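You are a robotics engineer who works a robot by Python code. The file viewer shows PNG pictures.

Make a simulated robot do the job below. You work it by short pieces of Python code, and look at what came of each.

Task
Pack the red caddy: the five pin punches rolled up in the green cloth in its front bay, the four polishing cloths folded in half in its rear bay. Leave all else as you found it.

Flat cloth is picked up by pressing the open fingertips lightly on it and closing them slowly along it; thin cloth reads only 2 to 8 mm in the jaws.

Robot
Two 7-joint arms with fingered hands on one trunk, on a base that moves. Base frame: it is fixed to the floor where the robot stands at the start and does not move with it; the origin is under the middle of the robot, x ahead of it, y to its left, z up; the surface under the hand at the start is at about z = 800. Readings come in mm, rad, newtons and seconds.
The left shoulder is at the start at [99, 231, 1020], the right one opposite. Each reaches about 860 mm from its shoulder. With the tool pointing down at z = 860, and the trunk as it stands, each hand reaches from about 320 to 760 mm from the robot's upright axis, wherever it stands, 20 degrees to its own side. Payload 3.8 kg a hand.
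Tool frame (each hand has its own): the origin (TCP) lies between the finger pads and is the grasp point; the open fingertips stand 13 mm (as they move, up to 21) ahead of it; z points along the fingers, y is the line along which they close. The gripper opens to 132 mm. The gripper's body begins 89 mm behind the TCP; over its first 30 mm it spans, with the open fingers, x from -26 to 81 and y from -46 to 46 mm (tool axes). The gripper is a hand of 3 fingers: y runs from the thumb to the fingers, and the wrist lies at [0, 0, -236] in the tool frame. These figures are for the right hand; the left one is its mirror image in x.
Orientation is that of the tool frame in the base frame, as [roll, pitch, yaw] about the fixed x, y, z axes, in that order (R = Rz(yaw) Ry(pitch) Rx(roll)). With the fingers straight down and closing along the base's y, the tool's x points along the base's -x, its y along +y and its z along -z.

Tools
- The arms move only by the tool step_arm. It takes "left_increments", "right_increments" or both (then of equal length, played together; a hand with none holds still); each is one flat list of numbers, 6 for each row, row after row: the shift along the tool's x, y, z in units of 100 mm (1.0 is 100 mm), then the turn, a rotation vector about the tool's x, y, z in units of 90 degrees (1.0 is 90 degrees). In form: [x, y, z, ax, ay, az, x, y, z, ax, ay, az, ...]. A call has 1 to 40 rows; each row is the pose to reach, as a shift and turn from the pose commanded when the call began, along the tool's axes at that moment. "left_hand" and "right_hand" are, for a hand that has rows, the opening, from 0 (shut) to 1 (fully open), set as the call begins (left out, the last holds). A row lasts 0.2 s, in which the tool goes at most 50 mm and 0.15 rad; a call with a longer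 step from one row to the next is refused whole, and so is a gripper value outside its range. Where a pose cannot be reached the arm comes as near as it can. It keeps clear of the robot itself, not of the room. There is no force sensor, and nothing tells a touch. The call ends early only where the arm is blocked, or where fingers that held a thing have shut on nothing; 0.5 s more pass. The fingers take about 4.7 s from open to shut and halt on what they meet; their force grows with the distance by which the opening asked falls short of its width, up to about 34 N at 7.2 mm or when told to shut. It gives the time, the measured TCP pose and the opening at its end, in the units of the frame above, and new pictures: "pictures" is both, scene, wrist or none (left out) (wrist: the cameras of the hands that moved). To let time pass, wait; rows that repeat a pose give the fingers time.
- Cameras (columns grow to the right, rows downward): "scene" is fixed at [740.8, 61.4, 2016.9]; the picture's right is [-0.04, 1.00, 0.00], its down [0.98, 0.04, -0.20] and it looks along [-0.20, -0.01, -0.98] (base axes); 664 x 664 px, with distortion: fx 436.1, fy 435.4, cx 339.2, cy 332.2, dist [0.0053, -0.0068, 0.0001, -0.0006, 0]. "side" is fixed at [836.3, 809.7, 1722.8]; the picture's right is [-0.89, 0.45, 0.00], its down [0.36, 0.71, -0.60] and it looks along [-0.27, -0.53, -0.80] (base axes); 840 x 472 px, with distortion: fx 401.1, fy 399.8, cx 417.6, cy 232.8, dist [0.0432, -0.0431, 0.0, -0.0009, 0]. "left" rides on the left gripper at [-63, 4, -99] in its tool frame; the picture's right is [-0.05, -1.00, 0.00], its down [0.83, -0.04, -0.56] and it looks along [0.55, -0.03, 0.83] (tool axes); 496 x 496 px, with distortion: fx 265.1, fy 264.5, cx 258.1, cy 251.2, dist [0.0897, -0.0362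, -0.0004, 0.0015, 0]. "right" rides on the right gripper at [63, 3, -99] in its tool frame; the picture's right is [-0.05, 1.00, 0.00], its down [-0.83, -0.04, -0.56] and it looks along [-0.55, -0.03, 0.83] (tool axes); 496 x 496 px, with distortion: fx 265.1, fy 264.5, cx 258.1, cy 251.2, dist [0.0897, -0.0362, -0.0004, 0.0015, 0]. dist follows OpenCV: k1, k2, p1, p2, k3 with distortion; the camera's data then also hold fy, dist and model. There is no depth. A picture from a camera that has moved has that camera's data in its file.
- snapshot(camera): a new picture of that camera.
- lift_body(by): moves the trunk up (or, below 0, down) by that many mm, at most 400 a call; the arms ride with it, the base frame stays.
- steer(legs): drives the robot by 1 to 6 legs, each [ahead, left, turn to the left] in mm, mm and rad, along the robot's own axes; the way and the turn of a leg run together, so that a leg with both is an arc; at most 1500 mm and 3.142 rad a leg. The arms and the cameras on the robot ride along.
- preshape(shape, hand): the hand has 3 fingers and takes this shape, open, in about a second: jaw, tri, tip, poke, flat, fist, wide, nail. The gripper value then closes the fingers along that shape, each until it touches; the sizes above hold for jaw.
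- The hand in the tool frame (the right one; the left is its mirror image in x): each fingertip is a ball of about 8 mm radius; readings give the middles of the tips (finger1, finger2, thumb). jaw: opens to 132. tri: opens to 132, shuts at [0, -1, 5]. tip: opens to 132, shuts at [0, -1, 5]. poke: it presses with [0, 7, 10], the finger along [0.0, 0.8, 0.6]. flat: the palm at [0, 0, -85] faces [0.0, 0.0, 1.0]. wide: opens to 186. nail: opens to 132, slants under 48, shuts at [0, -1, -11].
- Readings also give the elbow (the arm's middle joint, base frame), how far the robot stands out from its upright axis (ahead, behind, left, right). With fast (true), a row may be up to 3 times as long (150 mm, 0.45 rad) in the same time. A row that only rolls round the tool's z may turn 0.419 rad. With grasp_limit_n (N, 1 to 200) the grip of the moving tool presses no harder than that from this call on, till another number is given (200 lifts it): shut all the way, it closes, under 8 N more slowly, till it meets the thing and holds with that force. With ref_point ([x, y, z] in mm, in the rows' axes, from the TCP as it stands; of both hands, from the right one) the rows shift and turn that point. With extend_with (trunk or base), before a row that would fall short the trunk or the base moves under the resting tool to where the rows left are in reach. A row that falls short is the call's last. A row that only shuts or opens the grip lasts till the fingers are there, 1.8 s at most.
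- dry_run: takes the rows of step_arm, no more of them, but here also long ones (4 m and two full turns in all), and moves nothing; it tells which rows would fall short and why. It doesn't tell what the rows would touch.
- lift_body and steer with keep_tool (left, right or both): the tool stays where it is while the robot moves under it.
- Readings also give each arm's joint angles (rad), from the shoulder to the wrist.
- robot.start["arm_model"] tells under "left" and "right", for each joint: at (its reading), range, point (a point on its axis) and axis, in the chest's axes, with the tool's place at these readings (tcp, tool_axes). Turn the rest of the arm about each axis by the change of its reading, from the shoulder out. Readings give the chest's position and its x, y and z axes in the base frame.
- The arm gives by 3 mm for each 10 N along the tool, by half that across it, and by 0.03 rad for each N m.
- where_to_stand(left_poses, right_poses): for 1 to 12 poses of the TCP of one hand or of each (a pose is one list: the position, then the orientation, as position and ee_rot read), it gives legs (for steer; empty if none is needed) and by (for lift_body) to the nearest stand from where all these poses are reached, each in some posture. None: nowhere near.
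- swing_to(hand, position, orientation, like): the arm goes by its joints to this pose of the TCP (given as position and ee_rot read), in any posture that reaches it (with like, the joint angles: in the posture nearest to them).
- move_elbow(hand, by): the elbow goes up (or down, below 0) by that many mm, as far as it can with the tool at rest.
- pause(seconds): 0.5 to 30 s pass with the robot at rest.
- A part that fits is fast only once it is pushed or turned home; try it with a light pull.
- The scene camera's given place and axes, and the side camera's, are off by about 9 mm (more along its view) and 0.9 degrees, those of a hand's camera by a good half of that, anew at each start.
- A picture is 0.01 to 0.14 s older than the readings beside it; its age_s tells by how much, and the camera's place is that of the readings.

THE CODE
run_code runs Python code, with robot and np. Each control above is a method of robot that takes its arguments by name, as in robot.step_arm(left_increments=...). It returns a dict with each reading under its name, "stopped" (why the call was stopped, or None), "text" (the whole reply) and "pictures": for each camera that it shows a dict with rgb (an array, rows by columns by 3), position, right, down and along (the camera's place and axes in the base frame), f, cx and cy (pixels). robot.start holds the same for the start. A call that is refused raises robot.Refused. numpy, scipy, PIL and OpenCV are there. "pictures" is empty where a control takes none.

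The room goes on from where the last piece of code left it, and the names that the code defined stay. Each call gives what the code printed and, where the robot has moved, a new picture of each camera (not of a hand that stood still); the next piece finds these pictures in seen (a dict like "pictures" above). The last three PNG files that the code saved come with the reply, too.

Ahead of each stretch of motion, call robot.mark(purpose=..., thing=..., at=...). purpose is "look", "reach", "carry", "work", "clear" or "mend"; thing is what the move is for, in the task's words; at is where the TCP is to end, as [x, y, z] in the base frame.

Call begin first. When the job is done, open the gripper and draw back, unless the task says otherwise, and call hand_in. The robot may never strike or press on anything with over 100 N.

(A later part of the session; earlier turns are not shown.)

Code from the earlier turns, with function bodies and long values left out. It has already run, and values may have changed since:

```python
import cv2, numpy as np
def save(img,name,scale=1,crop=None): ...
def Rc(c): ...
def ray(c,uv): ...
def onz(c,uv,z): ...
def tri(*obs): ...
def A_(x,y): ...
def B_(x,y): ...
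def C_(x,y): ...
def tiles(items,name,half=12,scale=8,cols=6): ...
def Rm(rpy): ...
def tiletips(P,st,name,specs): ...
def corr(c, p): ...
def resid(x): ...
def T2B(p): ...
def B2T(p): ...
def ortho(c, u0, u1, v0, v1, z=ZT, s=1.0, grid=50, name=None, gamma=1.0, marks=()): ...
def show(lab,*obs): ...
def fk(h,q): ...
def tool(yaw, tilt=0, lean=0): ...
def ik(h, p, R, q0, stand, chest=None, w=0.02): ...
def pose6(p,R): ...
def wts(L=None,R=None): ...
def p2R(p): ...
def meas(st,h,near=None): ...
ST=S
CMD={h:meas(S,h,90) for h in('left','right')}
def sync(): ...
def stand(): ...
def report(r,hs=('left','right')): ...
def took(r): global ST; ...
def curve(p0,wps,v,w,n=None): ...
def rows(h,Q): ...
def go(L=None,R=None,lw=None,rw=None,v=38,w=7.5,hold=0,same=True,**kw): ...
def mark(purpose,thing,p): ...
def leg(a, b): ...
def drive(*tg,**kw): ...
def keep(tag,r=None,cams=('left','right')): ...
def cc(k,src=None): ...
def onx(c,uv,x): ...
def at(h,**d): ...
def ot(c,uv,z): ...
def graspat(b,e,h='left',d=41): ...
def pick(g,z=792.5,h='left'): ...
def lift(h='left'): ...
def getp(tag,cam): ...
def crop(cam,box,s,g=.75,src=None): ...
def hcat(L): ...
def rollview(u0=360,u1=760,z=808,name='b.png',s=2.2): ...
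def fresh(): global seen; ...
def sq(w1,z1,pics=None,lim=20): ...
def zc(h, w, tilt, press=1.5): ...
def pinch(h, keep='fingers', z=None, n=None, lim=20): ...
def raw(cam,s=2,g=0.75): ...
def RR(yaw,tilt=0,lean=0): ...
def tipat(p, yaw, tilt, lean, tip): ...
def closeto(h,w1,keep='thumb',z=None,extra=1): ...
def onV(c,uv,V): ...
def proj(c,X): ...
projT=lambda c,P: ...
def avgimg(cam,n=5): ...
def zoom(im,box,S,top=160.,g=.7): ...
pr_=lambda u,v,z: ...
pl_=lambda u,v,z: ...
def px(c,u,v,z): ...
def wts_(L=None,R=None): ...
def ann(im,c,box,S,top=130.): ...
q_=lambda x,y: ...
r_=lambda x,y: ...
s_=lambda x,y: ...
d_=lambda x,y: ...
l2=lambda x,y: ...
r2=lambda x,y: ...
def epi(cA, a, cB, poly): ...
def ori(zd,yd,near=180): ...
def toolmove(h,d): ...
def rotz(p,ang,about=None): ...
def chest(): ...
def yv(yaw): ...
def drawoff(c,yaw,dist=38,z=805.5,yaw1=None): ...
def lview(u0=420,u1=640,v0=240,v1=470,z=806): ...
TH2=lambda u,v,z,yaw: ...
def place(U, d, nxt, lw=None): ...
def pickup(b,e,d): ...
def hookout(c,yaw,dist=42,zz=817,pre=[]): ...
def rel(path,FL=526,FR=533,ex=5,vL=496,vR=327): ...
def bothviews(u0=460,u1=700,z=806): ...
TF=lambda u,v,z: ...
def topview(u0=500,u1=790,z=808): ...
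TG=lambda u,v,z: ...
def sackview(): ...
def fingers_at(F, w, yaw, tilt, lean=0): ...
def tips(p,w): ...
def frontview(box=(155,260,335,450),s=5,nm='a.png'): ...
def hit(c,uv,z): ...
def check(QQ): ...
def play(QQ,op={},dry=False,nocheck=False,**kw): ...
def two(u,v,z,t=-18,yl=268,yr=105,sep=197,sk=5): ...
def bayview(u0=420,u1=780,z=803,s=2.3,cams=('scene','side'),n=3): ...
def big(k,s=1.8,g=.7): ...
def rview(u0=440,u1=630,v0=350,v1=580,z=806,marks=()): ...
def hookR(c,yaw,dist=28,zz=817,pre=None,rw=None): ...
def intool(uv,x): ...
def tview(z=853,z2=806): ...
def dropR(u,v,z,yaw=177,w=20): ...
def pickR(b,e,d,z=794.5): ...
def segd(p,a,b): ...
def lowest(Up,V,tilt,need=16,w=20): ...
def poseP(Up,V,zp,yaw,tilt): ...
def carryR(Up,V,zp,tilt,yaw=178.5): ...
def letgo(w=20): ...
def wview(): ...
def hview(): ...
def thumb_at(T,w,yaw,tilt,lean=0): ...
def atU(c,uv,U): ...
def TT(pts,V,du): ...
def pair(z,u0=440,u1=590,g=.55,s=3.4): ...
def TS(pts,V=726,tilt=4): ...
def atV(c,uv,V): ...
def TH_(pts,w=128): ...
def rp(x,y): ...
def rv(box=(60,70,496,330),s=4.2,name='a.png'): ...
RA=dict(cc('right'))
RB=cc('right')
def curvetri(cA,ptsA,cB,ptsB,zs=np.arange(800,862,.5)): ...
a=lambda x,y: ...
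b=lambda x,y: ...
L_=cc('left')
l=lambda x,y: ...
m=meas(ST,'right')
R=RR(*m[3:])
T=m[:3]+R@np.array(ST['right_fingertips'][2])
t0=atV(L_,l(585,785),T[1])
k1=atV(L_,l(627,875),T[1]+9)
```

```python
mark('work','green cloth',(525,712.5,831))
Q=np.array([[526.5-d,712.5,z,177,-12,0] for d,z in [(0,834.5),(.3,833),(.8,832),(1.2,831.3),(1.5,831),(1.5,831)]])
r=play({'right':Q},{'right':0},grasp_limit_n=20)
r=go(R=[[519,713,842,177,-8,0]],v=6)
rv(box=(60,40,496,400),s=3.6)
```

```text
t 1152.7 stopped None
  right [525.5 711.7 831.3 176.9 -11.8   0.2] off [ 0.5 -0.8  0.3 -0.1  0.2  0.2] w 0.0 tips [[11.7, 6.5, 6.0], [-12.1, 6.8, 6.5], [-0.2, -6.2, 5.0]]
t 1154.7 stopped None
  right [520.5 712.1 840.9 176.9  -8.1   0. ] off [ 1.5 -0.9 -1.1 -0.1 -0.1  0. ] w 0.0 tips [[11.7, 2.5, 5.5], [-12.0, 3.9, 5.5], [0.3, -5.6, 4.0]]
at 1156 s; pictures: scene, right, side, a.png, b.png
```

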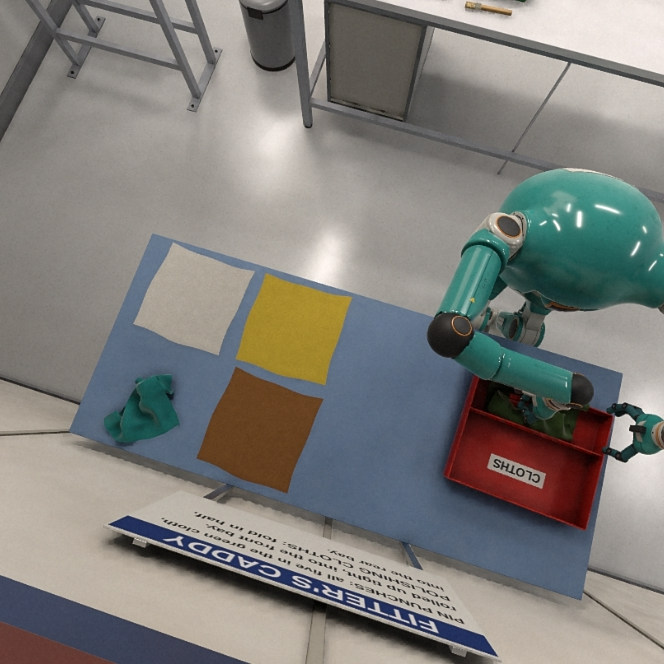

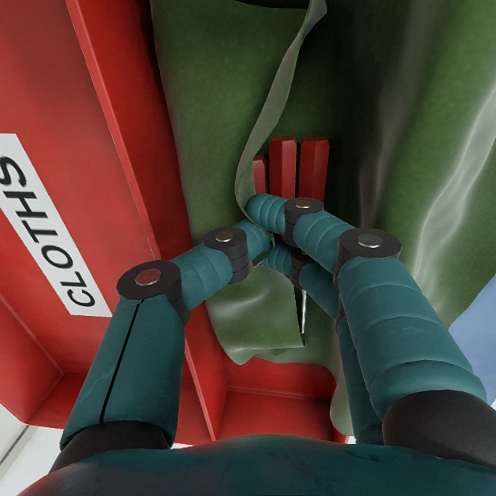

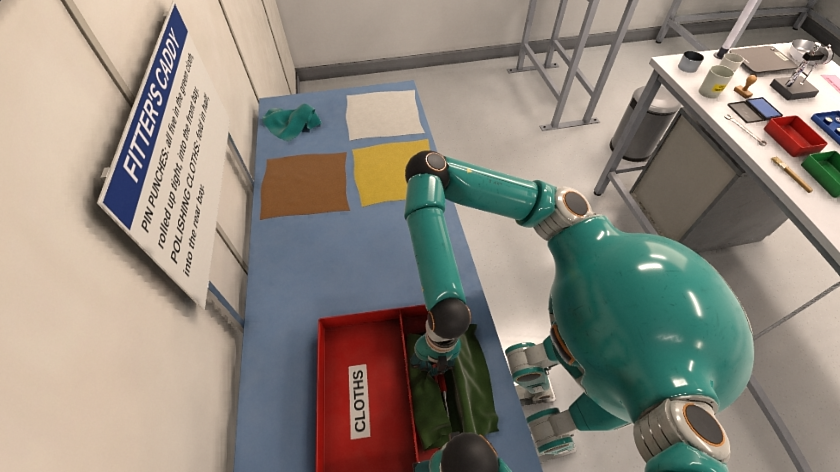

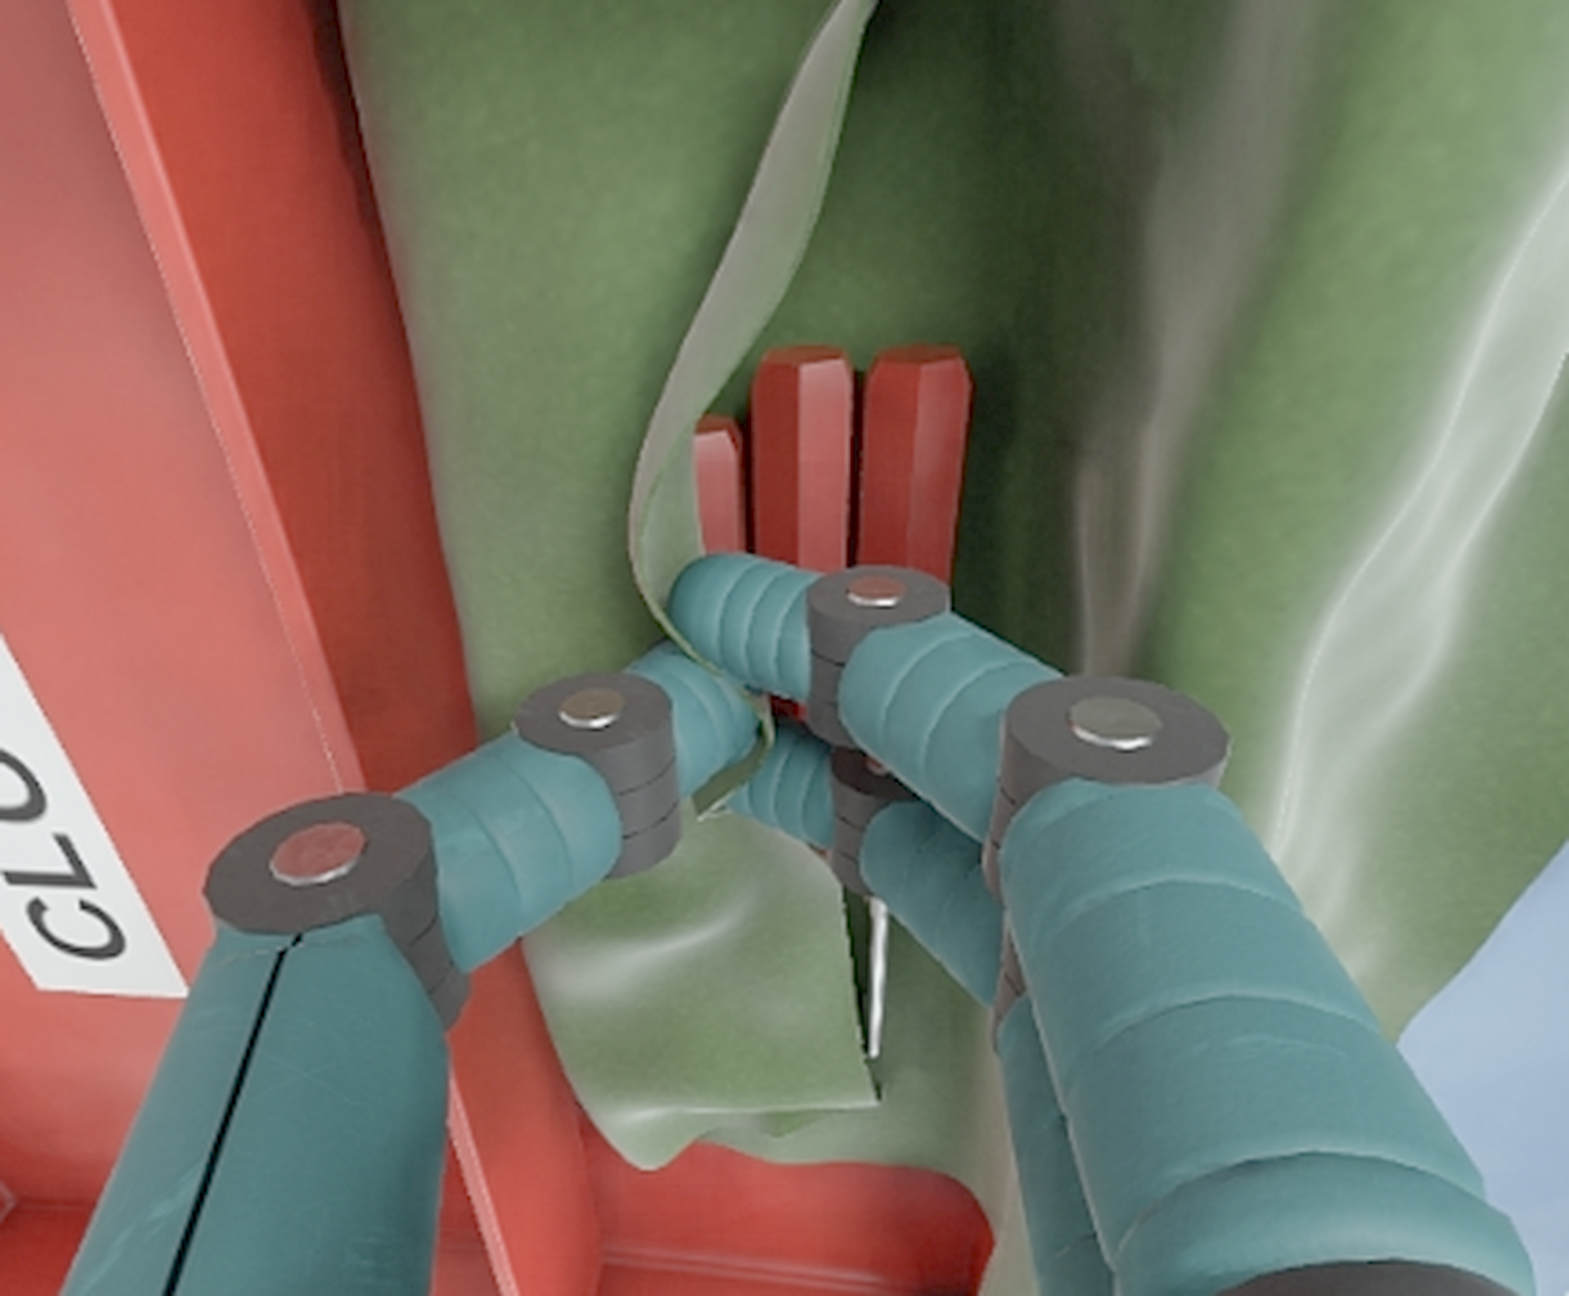

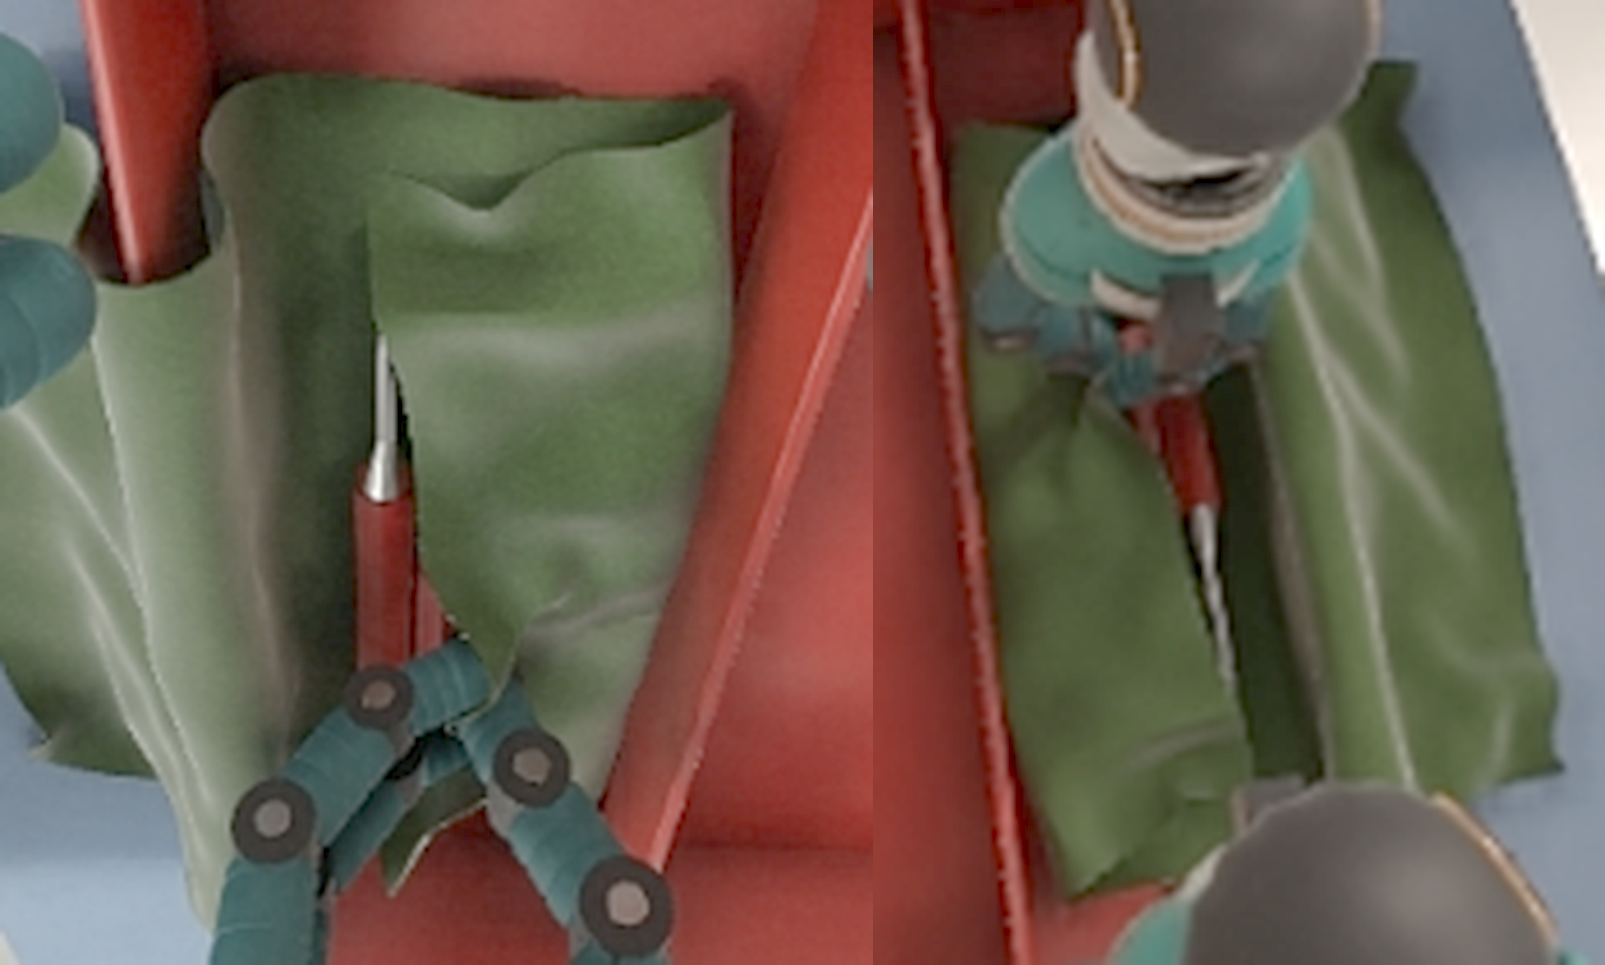

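```python
mark('work','green cloth',(515,716,860))
r=go(R=[[515,716,860,177,-6,0]],v=6)
rv(box=(60,40,496,400),s=3.6)
```

```text
t 1157.5 stopped None
  right [515.7 715.1 859.5 176.9  -6.3  -0. ] off [ 0.7 -0.9 -0.5 -0.1 -0.3 -0. ] w 0.0 tips [[11.5, 0.6, 4.3], [-12.2, 3.8, 3.4], [-0.2, -4.2, 3.5]]
at 1158 s; pictures: scene, right, side, a.png, b.png
```

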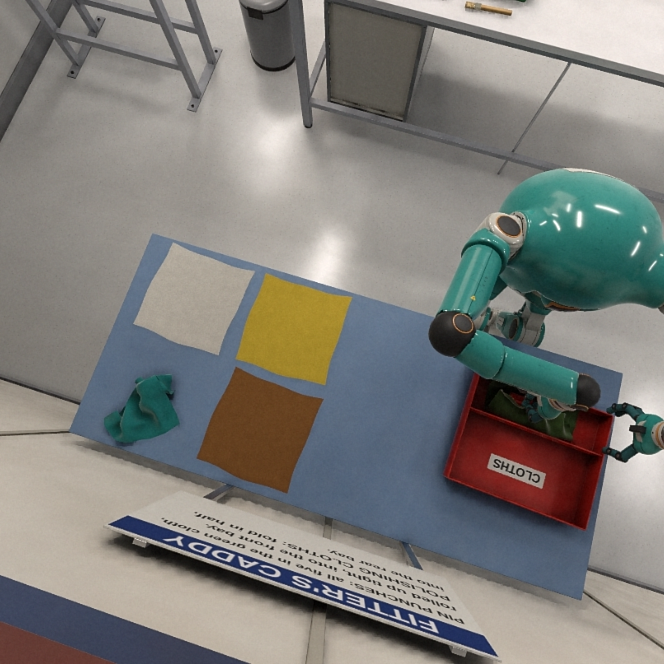

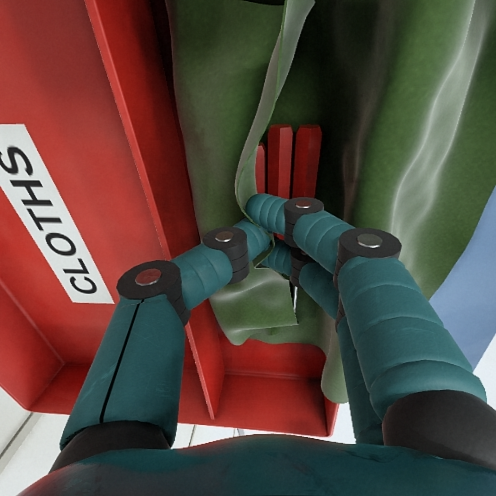

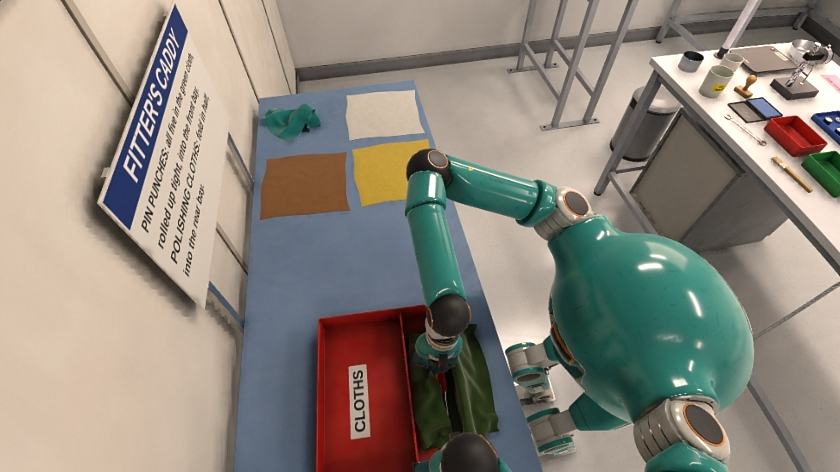

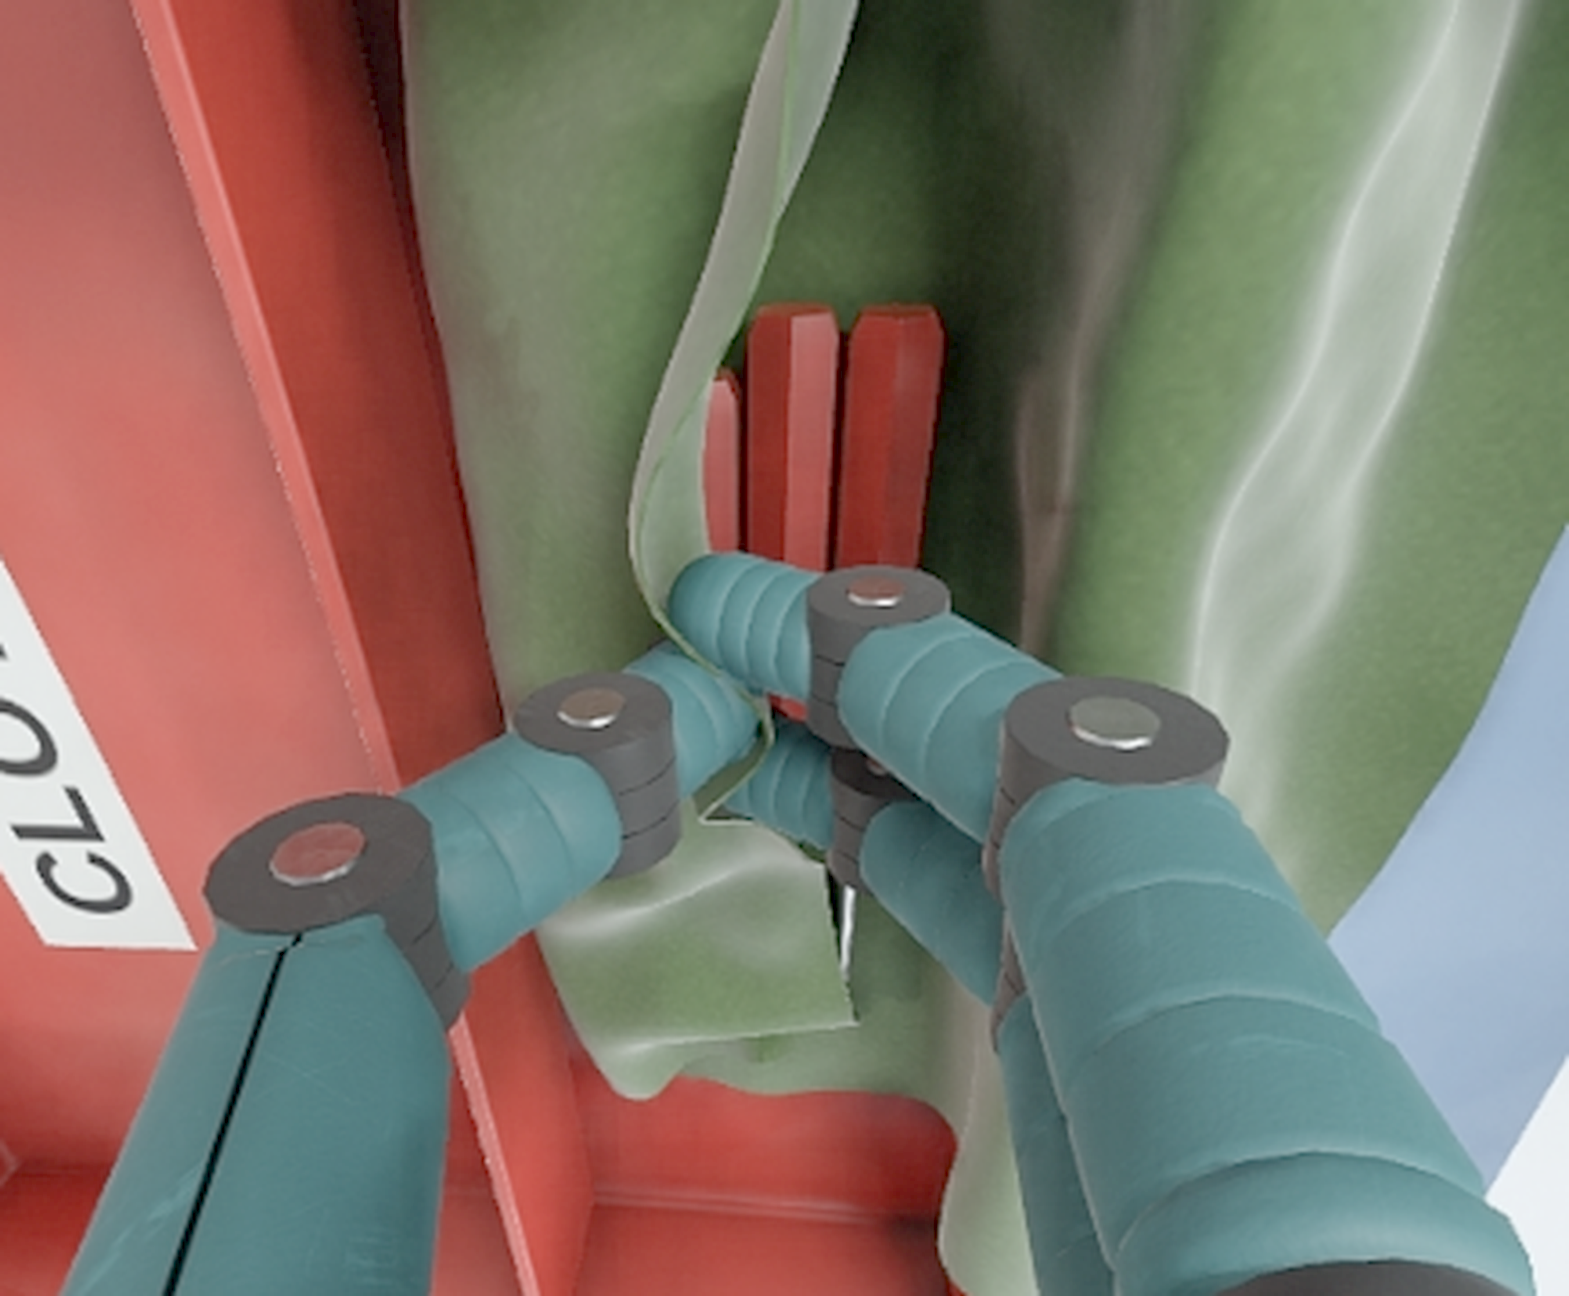

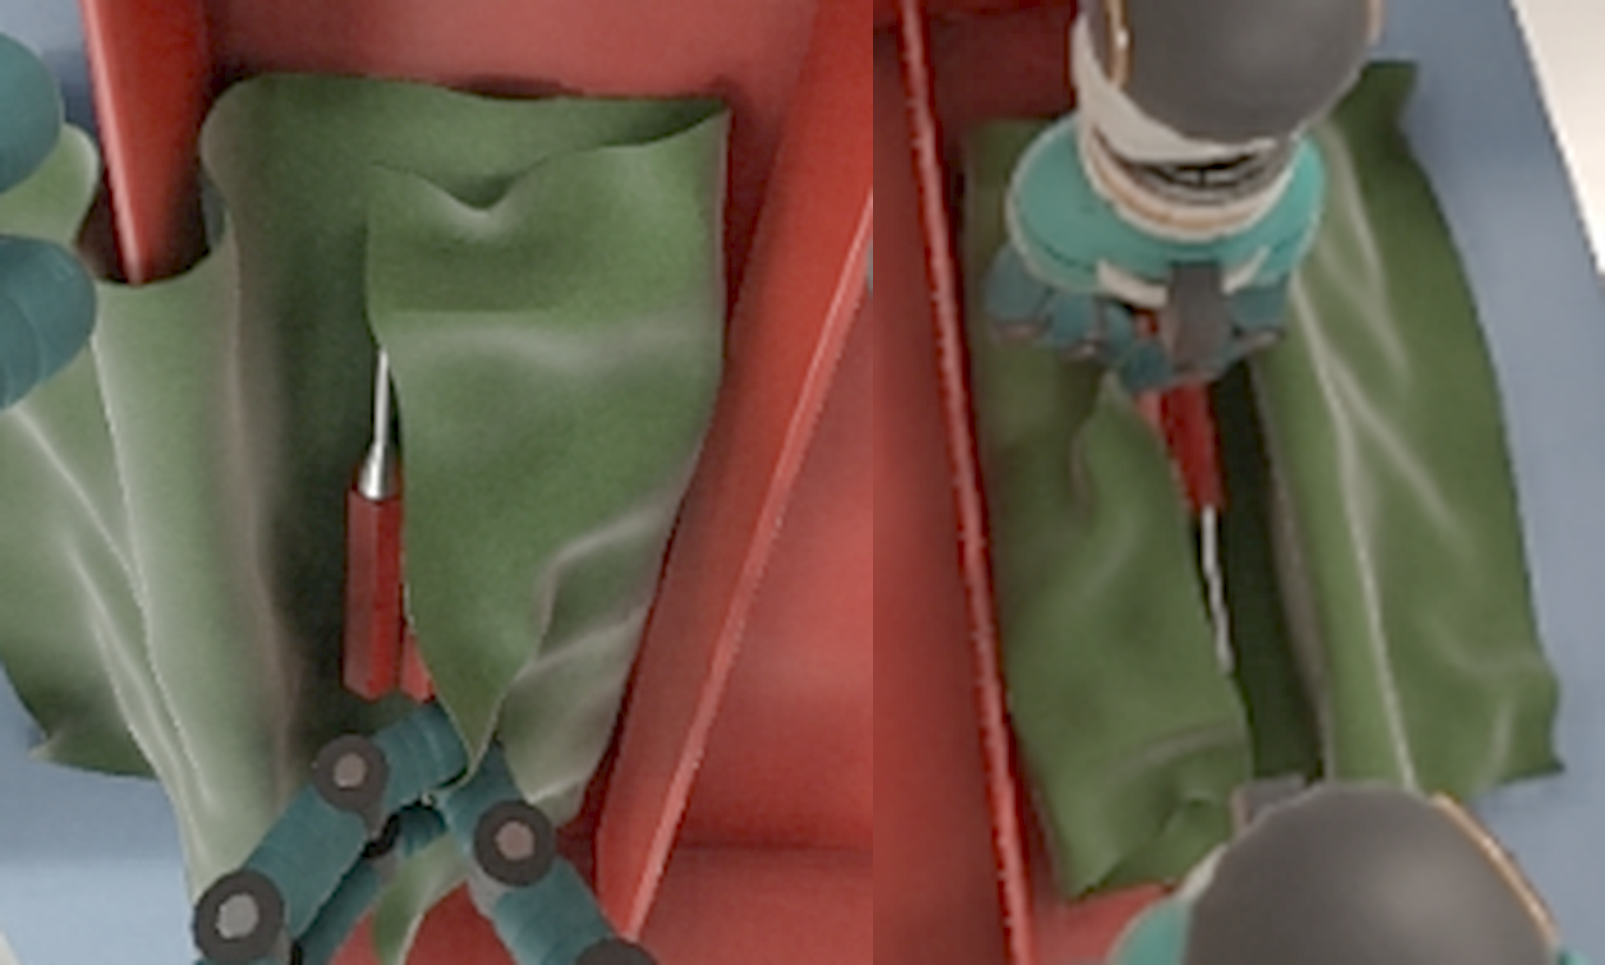

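```python
mark('work','green cloth',(513,719,876))
r=go(R=[[513,719,876,177,-4,0]],v=6)
rv(box=(60,40,496,400),s=3.6)
```

```text
t 1159.0 stopped None
  right [513.9 717.9 875.7 177.   -4.1   0.2] off [ 0.9 -1.1 -0.3  0.  -0.1  0.2] w 0.0 tips [[11.5, 0.6, 4.3], [-12.2, 3.8, 3.4], [-0.2, -4.2, 3.5]]
at 1159 s; pictures: scene, right, side, a.png, b.png
```

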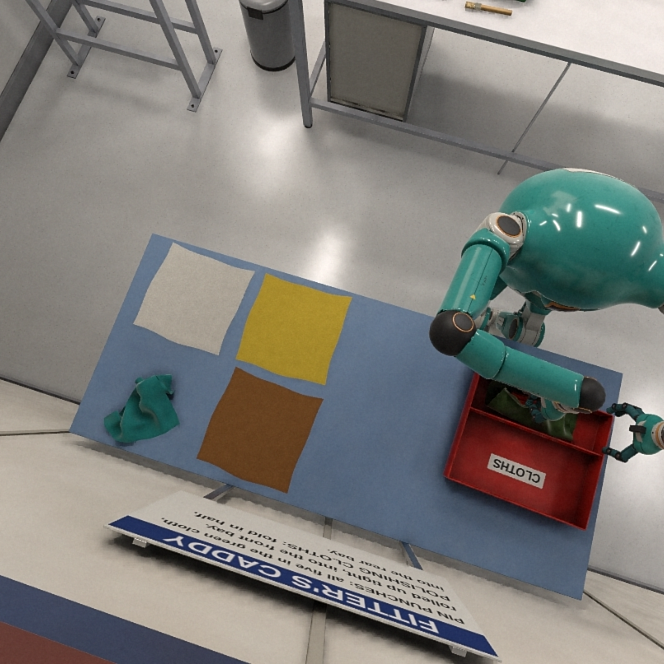

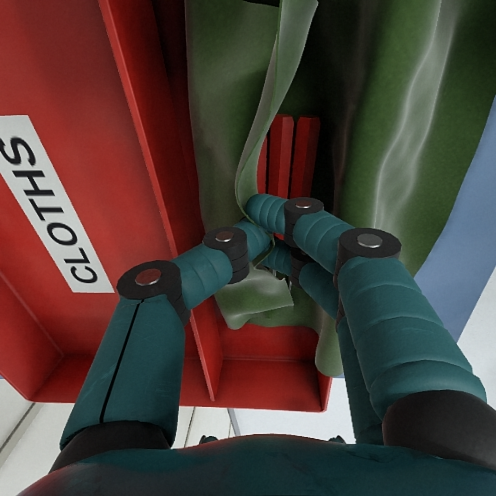

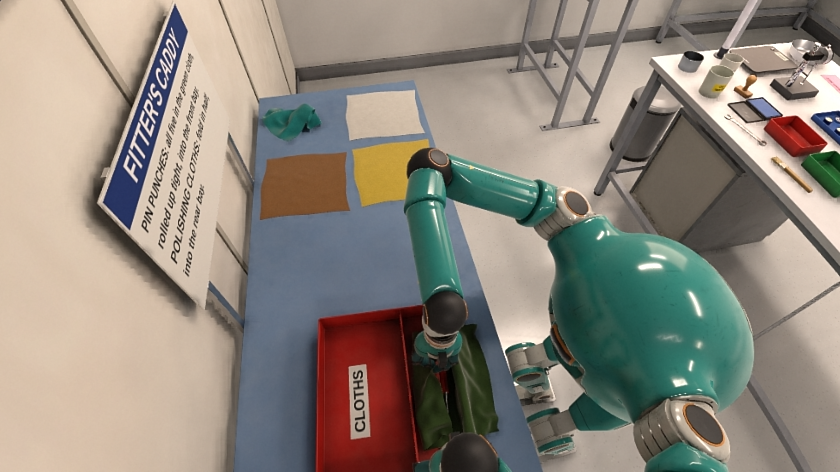

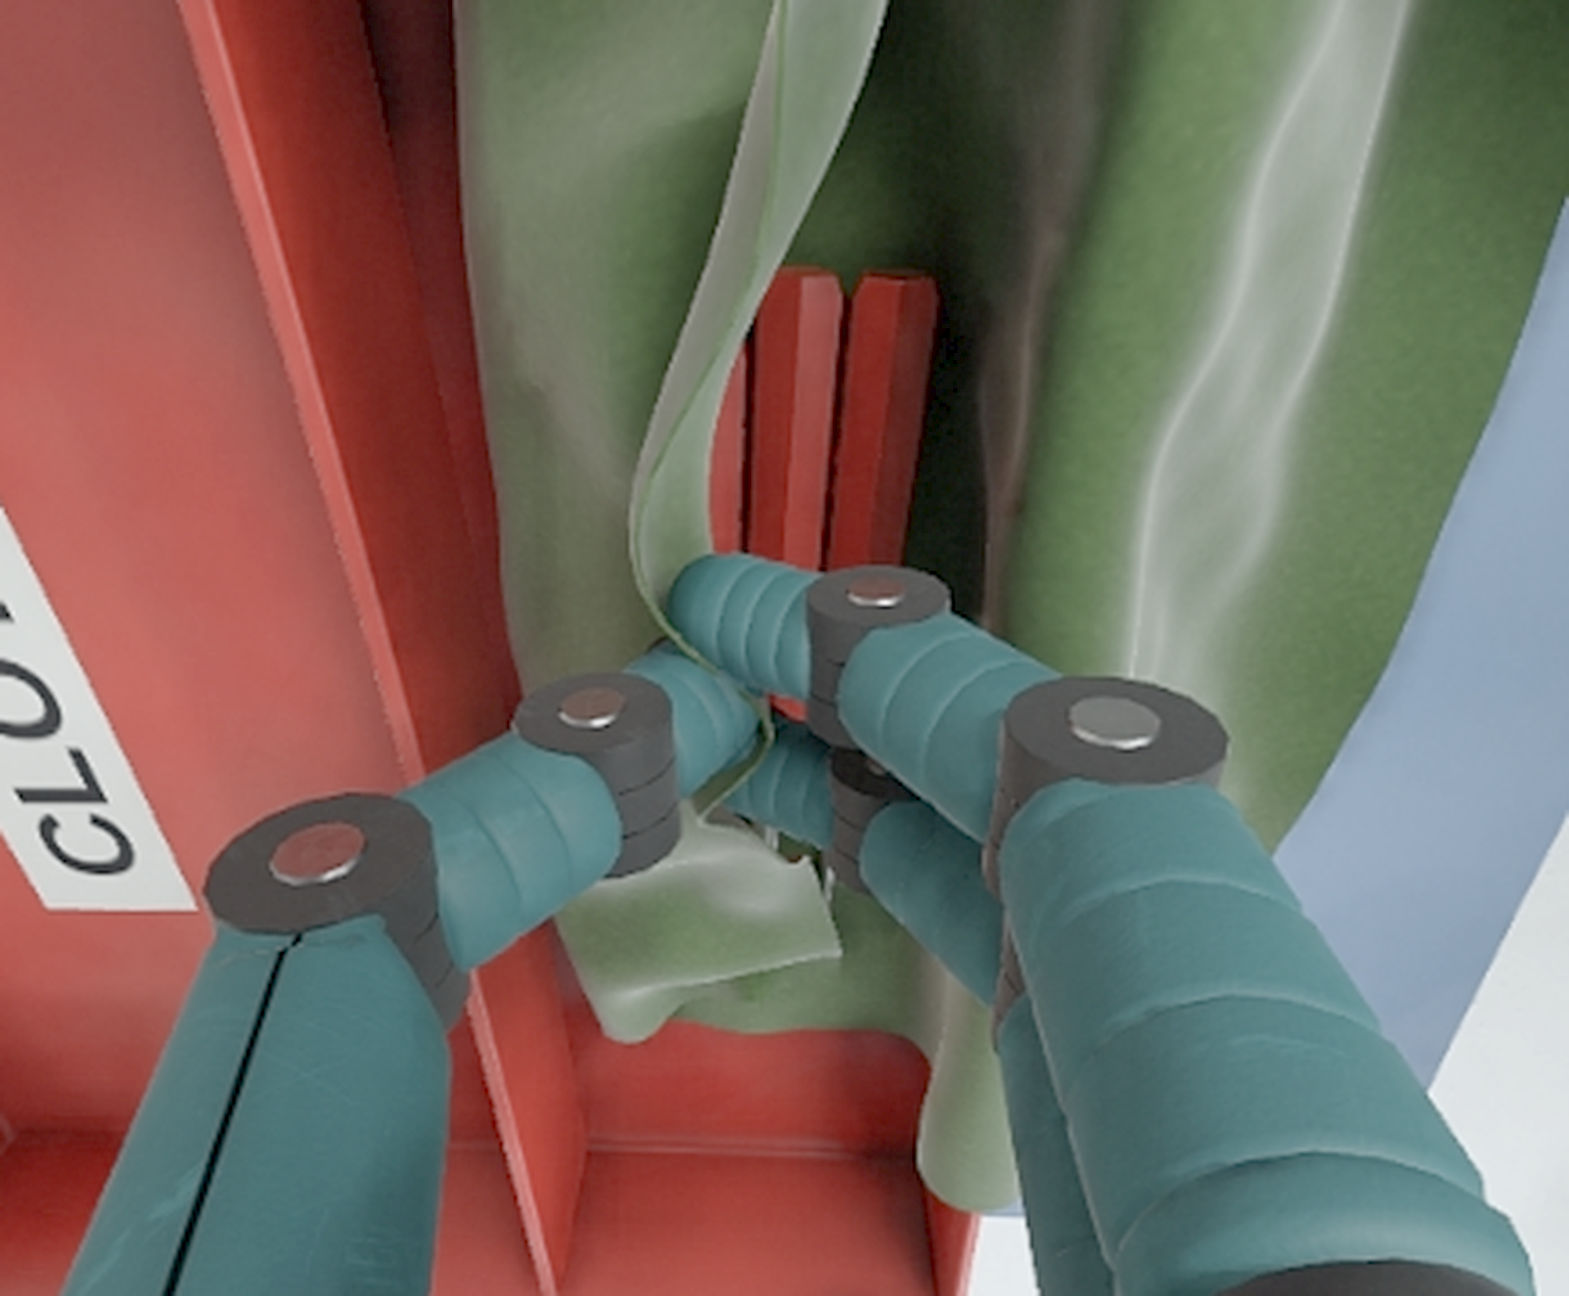

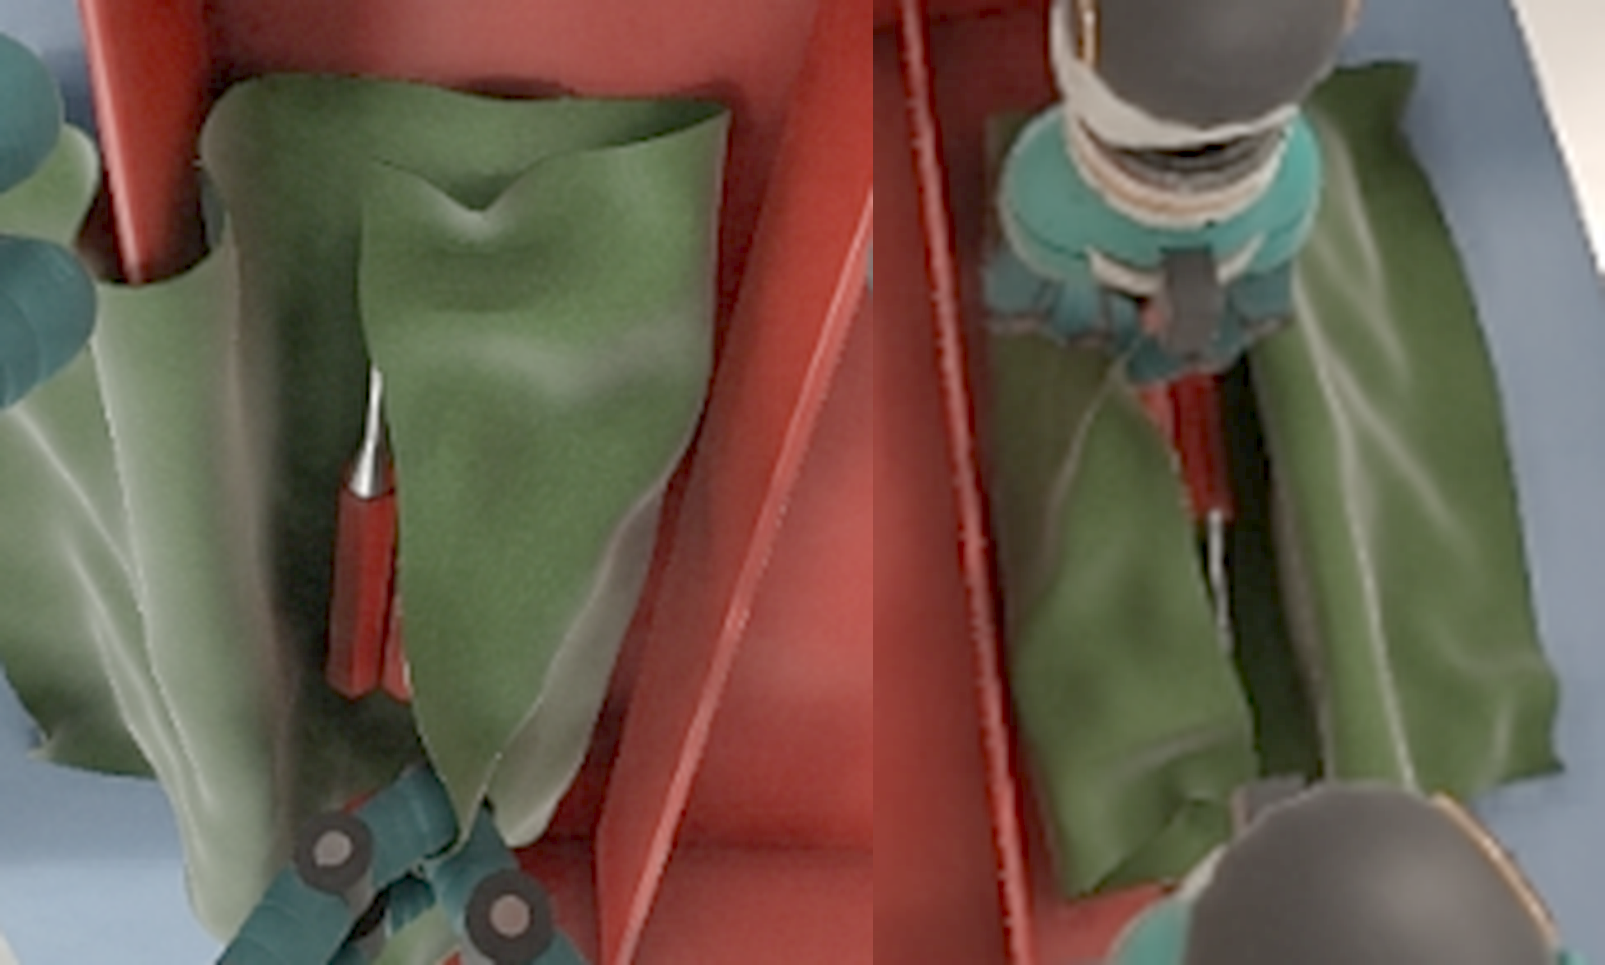

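```python
RB=cc('right'); L_=cc('left')
for nm,p in [('5 butt',b(905,278)),('5 mid',b(875,540)),('4 butt',b(820,275)),('4 mid',b(803,540)),('3',b(728,500))]: print(nm,ot(RB,p,816))
print('rear sil')
for p in [b(458,50),b(470,300),b(500,550),b(520,690)]: print(ot(RB,p,812),ot(RB,p,820),ot(RB,p,828))
print('left cam rear sil')
for p in [l(705,400),l(660,520),l(630,620),l(585,760)]: print(ot(L_,p,812),ot(L_,p,822))
print('left cam 5',ot(L_,l(367,500),816),ot(L_,l(355,690),816))
print('edge held',atV(RB,b(768,715),718),atV(L_,l(430,865),718))
print('front cloth',ot(RB,b(985,550),835),ot(RB,b(985,550),850),ot(RB,b(1010,550),850))
c=dict(cc('side')); c['rgb']=avgimg('side',6).astype(np.uint8); A=ortho(c,440,600,590,890,z=822,s=4,grid=20,gamma=.55)
c=dict(cc('scene')); c['rgb']=avgimg('scene',6).astype(np.uint8); B=ortho(c,440,600,590,890,z=822,s=4,grid=20,gamma=.55)
save(np.vstack([A,B]),'b.png')
```

```text
5 butt [486.3 680.2 816. ]
5 mid [490.7 720.9 816. ]
4 butt [499.  678.5 816. ]
4 mid [503.4 719.8 816. ]
3 [516.1 711.6 816. ]
rear sil
[548.5 646.9 812. ] [546.2 647.3 820. ] [544.  647.7 828. ]
[554.9 677.6 812. ] [552.4 676.5 820. ] [549.8 675.5 828. ]
[560.1 719.2 812. ] [557.3 716.2 820. ] [554.5 713.2 828. ]
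[563.1 749.4 812. ] [560.1 745.  820. ] [557.2 740.5 828. ]
left cam rear sil
[562.3 789.4 812. ] [559.8 800.2 822. ]
[556.6 748.2 812. ] [554.4 761.3 822. ]
[552.6 706.9 812. ] [550.7 722.4 822. ]
[544.7 634.6 812. ] [543.2 654.2 822. ]
left cam 5 [489.2 760.  816. ] [480.9 679.4 816. ]
edge held [507.8801964  718.         878.23240589] [504.95976231 718.         877.16468591]
front cloth [475.1 716.4 835. ] [477.8 710.1 850. ] [474.5 710.4 850. ]
at 1159 s; pictures: b.png
```

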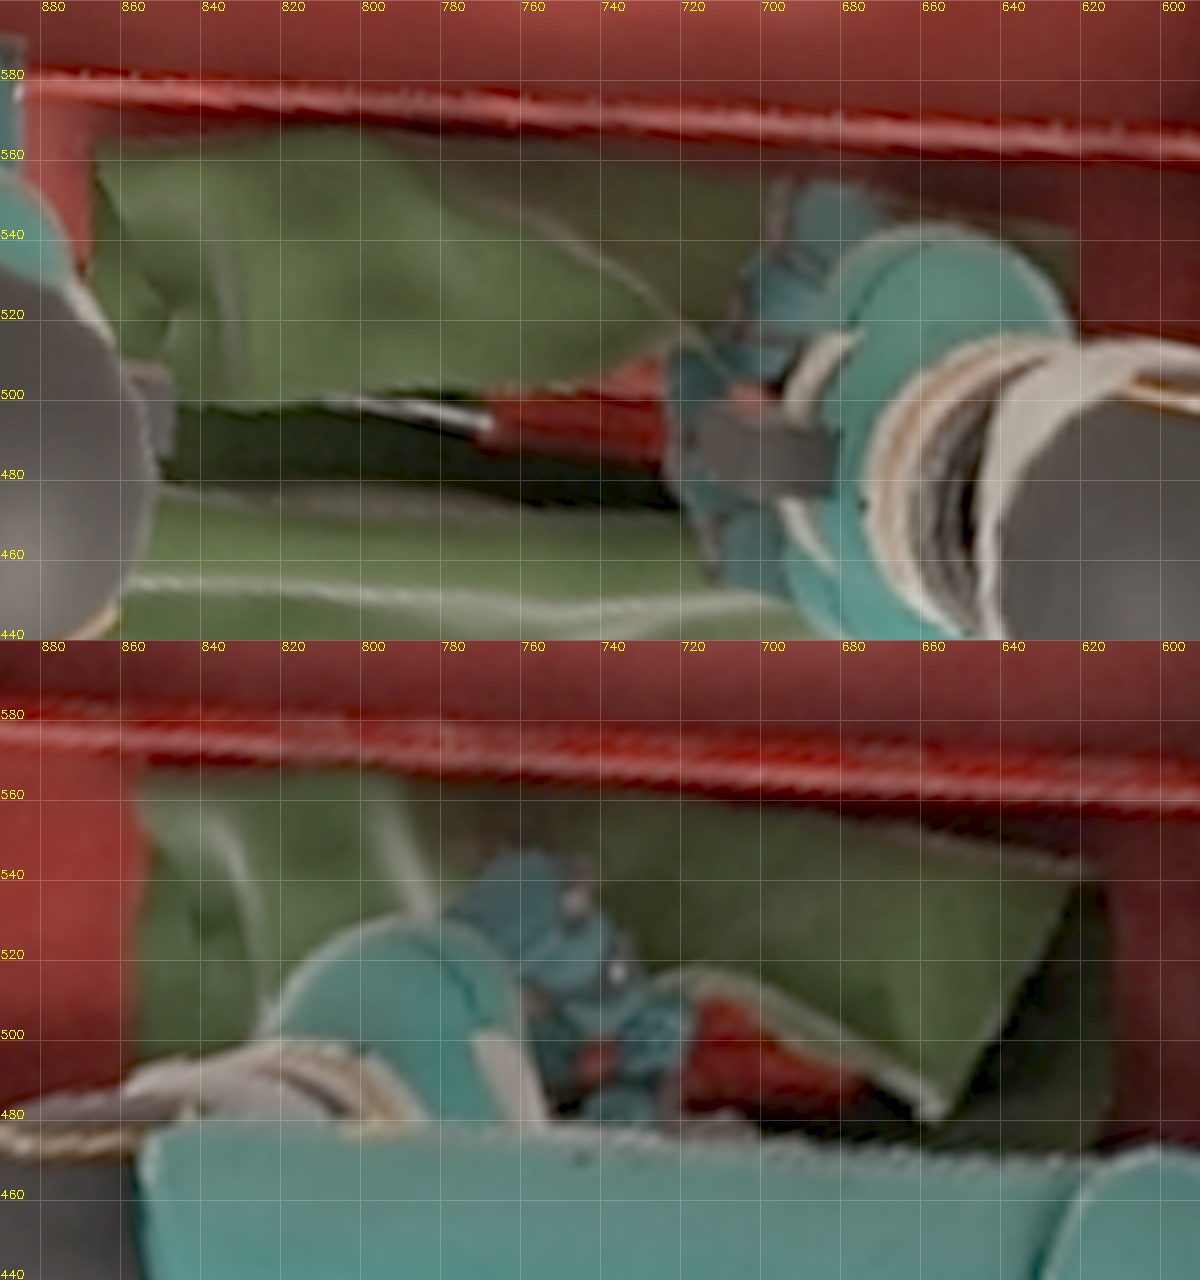

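```python
def handcaps(h,p,w):
    R=RR(*p[3:]); o=np.array(p[:3],float); s=1 if h=='right' else -1
    f=w/132.; C=[]
    def add(a,b,r): C.append((o+R@np.array(a,float),o+R@np.array(b,float),r))
    for x,sg in ((12,1),(-12,1),(0,-1)):
        t=np.array([x,sg*(w/2+8),4.5]); k1=np.array([x,sg*(w/2+8+12-13*f),-15]); k2=np.array([x,sg*(36+30*f),-46]); b0=np.array([x,sg*30,-92])
        add(t,k1,9); add(k1,k2,11); add(k2,b0,12)
    add([0,-20,-112],[0,20,-112],29); add([0,0,-140],[0,0,-236],42); add([s*30,0,-120],[s*68,0,-105],17)
    return C
def segd(a,b,c,d):
    t=np.linspace(0,1,15)[:,None]; A=a+t*(b-a); B=c+t*(d-c)
    return np.linalg.norm(A[:,None]-B[None],axis=2).min()
def hdist(pl,wl,pr,wr):
    best=(1e9,)
    for i,(a,b_,r) in enumerate(handcaps('left',pl,wl)):
        for j,(c,d,q) in enumerate(handcaps('right',pr,wr)):
            best=min(best,(round(segd(a,b_,c,d)-r-q,1),i,j))
    return best
def LT(u,v,z,tilt,lean=-22,w=128): return thumb_at((u,v,z),w,177,tilt,lean)
for pl,pr in [(LT(475,728,850,22),[560,718,884,177,22,15]),(LT(473,726,813,24),[560,718,886,177,22,15]),(LT(490,724,813,16),[562,718,905,177,22,15]),(LT(504,724,813,8),[564,718,922,177,22,15])]:
    print(np.round(pl,0),hdist(pl,128,np.array(pr,float),0))
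WR=[[538,718,885,177,10,8],[560,718,886,177,22,15]]
WL=[[470,850,905,177,10,-16],LT(476,745,875,22),LT(474,728,842,24)]
r=go(L=WL,R=WR,dry=True)
```

```text
[409. 733. 879. 177.  22. -22.] (np.float64(44.2), 8, 4)
[408. 731. 844. 177.  24. -22.] (np.float64(52.2), 9, 4)
[422. 729. 835. 177.  16. -22.] (np.float64(52.1), 9, 4)
[433. 729. 825. 177.   8. -22.] (np.float64(57.8), 9, 4)
8 rows: every row is in reach
left fingertips at the last pose, as now bent (base frame): [[550.0, 618.0, 883.0], [546.0, 596.0, 892.0], [634.0, 578.0, 850.0]]
right fingertips at the last pose, as now bent (base frame): [[726.0, 530.0, 879.0], [734.0, 552.0, 886.0], [736.0, 539.0, 881.0]]
at 1159 s; pictures: scene, side
```

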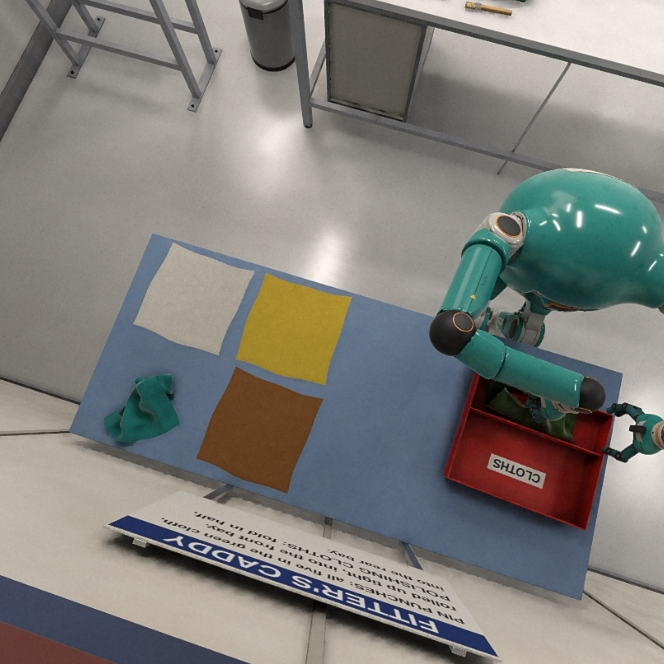

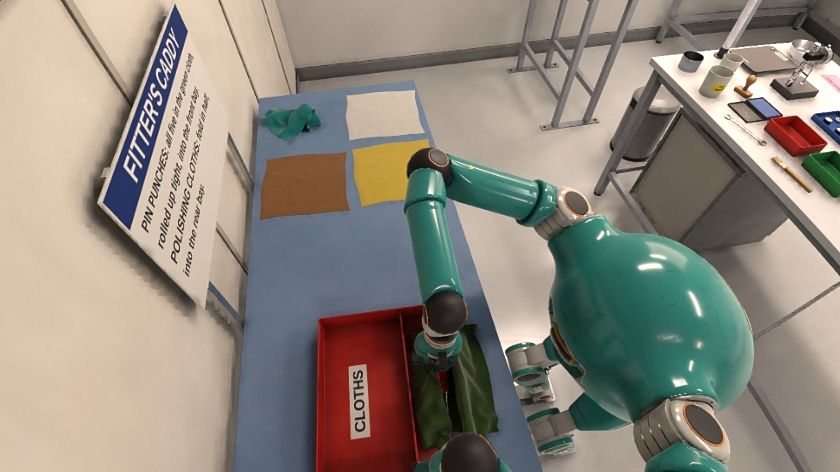

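```python
WR=[[535,718,884,177,8,2],[553,718,886,177,20,4],[556,718,886,177,22,4]]
WL=[[470,860,905,177,10,-16],LT(474,755,878,22,-25),LT(472.5,728,842,25,-25)]
QR=curve(CMD['right'],WR,12,5); QL=curve(CMD['left'],WL,26,6)
n=max(len(QR),len(QL)); QR2=np.vstack([QR]+[QR[-1:]]*(n-len(QR))); QL2=np.vstack([QL]+[QL[-1:]]*(n-len(QL)))
print(len(QR),len(QL),[hdist(a_,128,b_,0)[0] for a_,b_ in zip(QL2,QR2)])
mark('mend','pin punches',WL[-1])
r=play({'left':QL2,'right':QR2},{'left':128})
wview()
```

```text
8 11 [np.float64(117.9), np.float64(114.1), np.float64(111.5), np.float64(94.5), np.float64(74.8), np.float64(61.8), np.float64(55.0), np.float64(51.5), np.float64(45.1), np.float64(41.8), np.float64(42.7)]
t 1162.2 stopped None
  left [408.7 731.7 874.2 177.   24.8 -25.1] off [ 0.5 -1.4 -0.   0.  -0.2 -0.1] w 128.7 tips [[-12.0, 72.0, 4.9], [12.2, 72.2, 5.1], [-0.1, -73.0, 4.7]]
  right [557.2 717.4 885.6 177.2  21.8   4.3] off [ 1.2 -0.6 -0.4  0.2 -0.2  0.3] w 0.0 tips [[12.4, -0.1, 4.4], [-12.4, 3.3, 4.3], [-0.2, -4.2, 3.5]]
at 1162 s; pictures: scene, right, left, side, a.png, b.png
```

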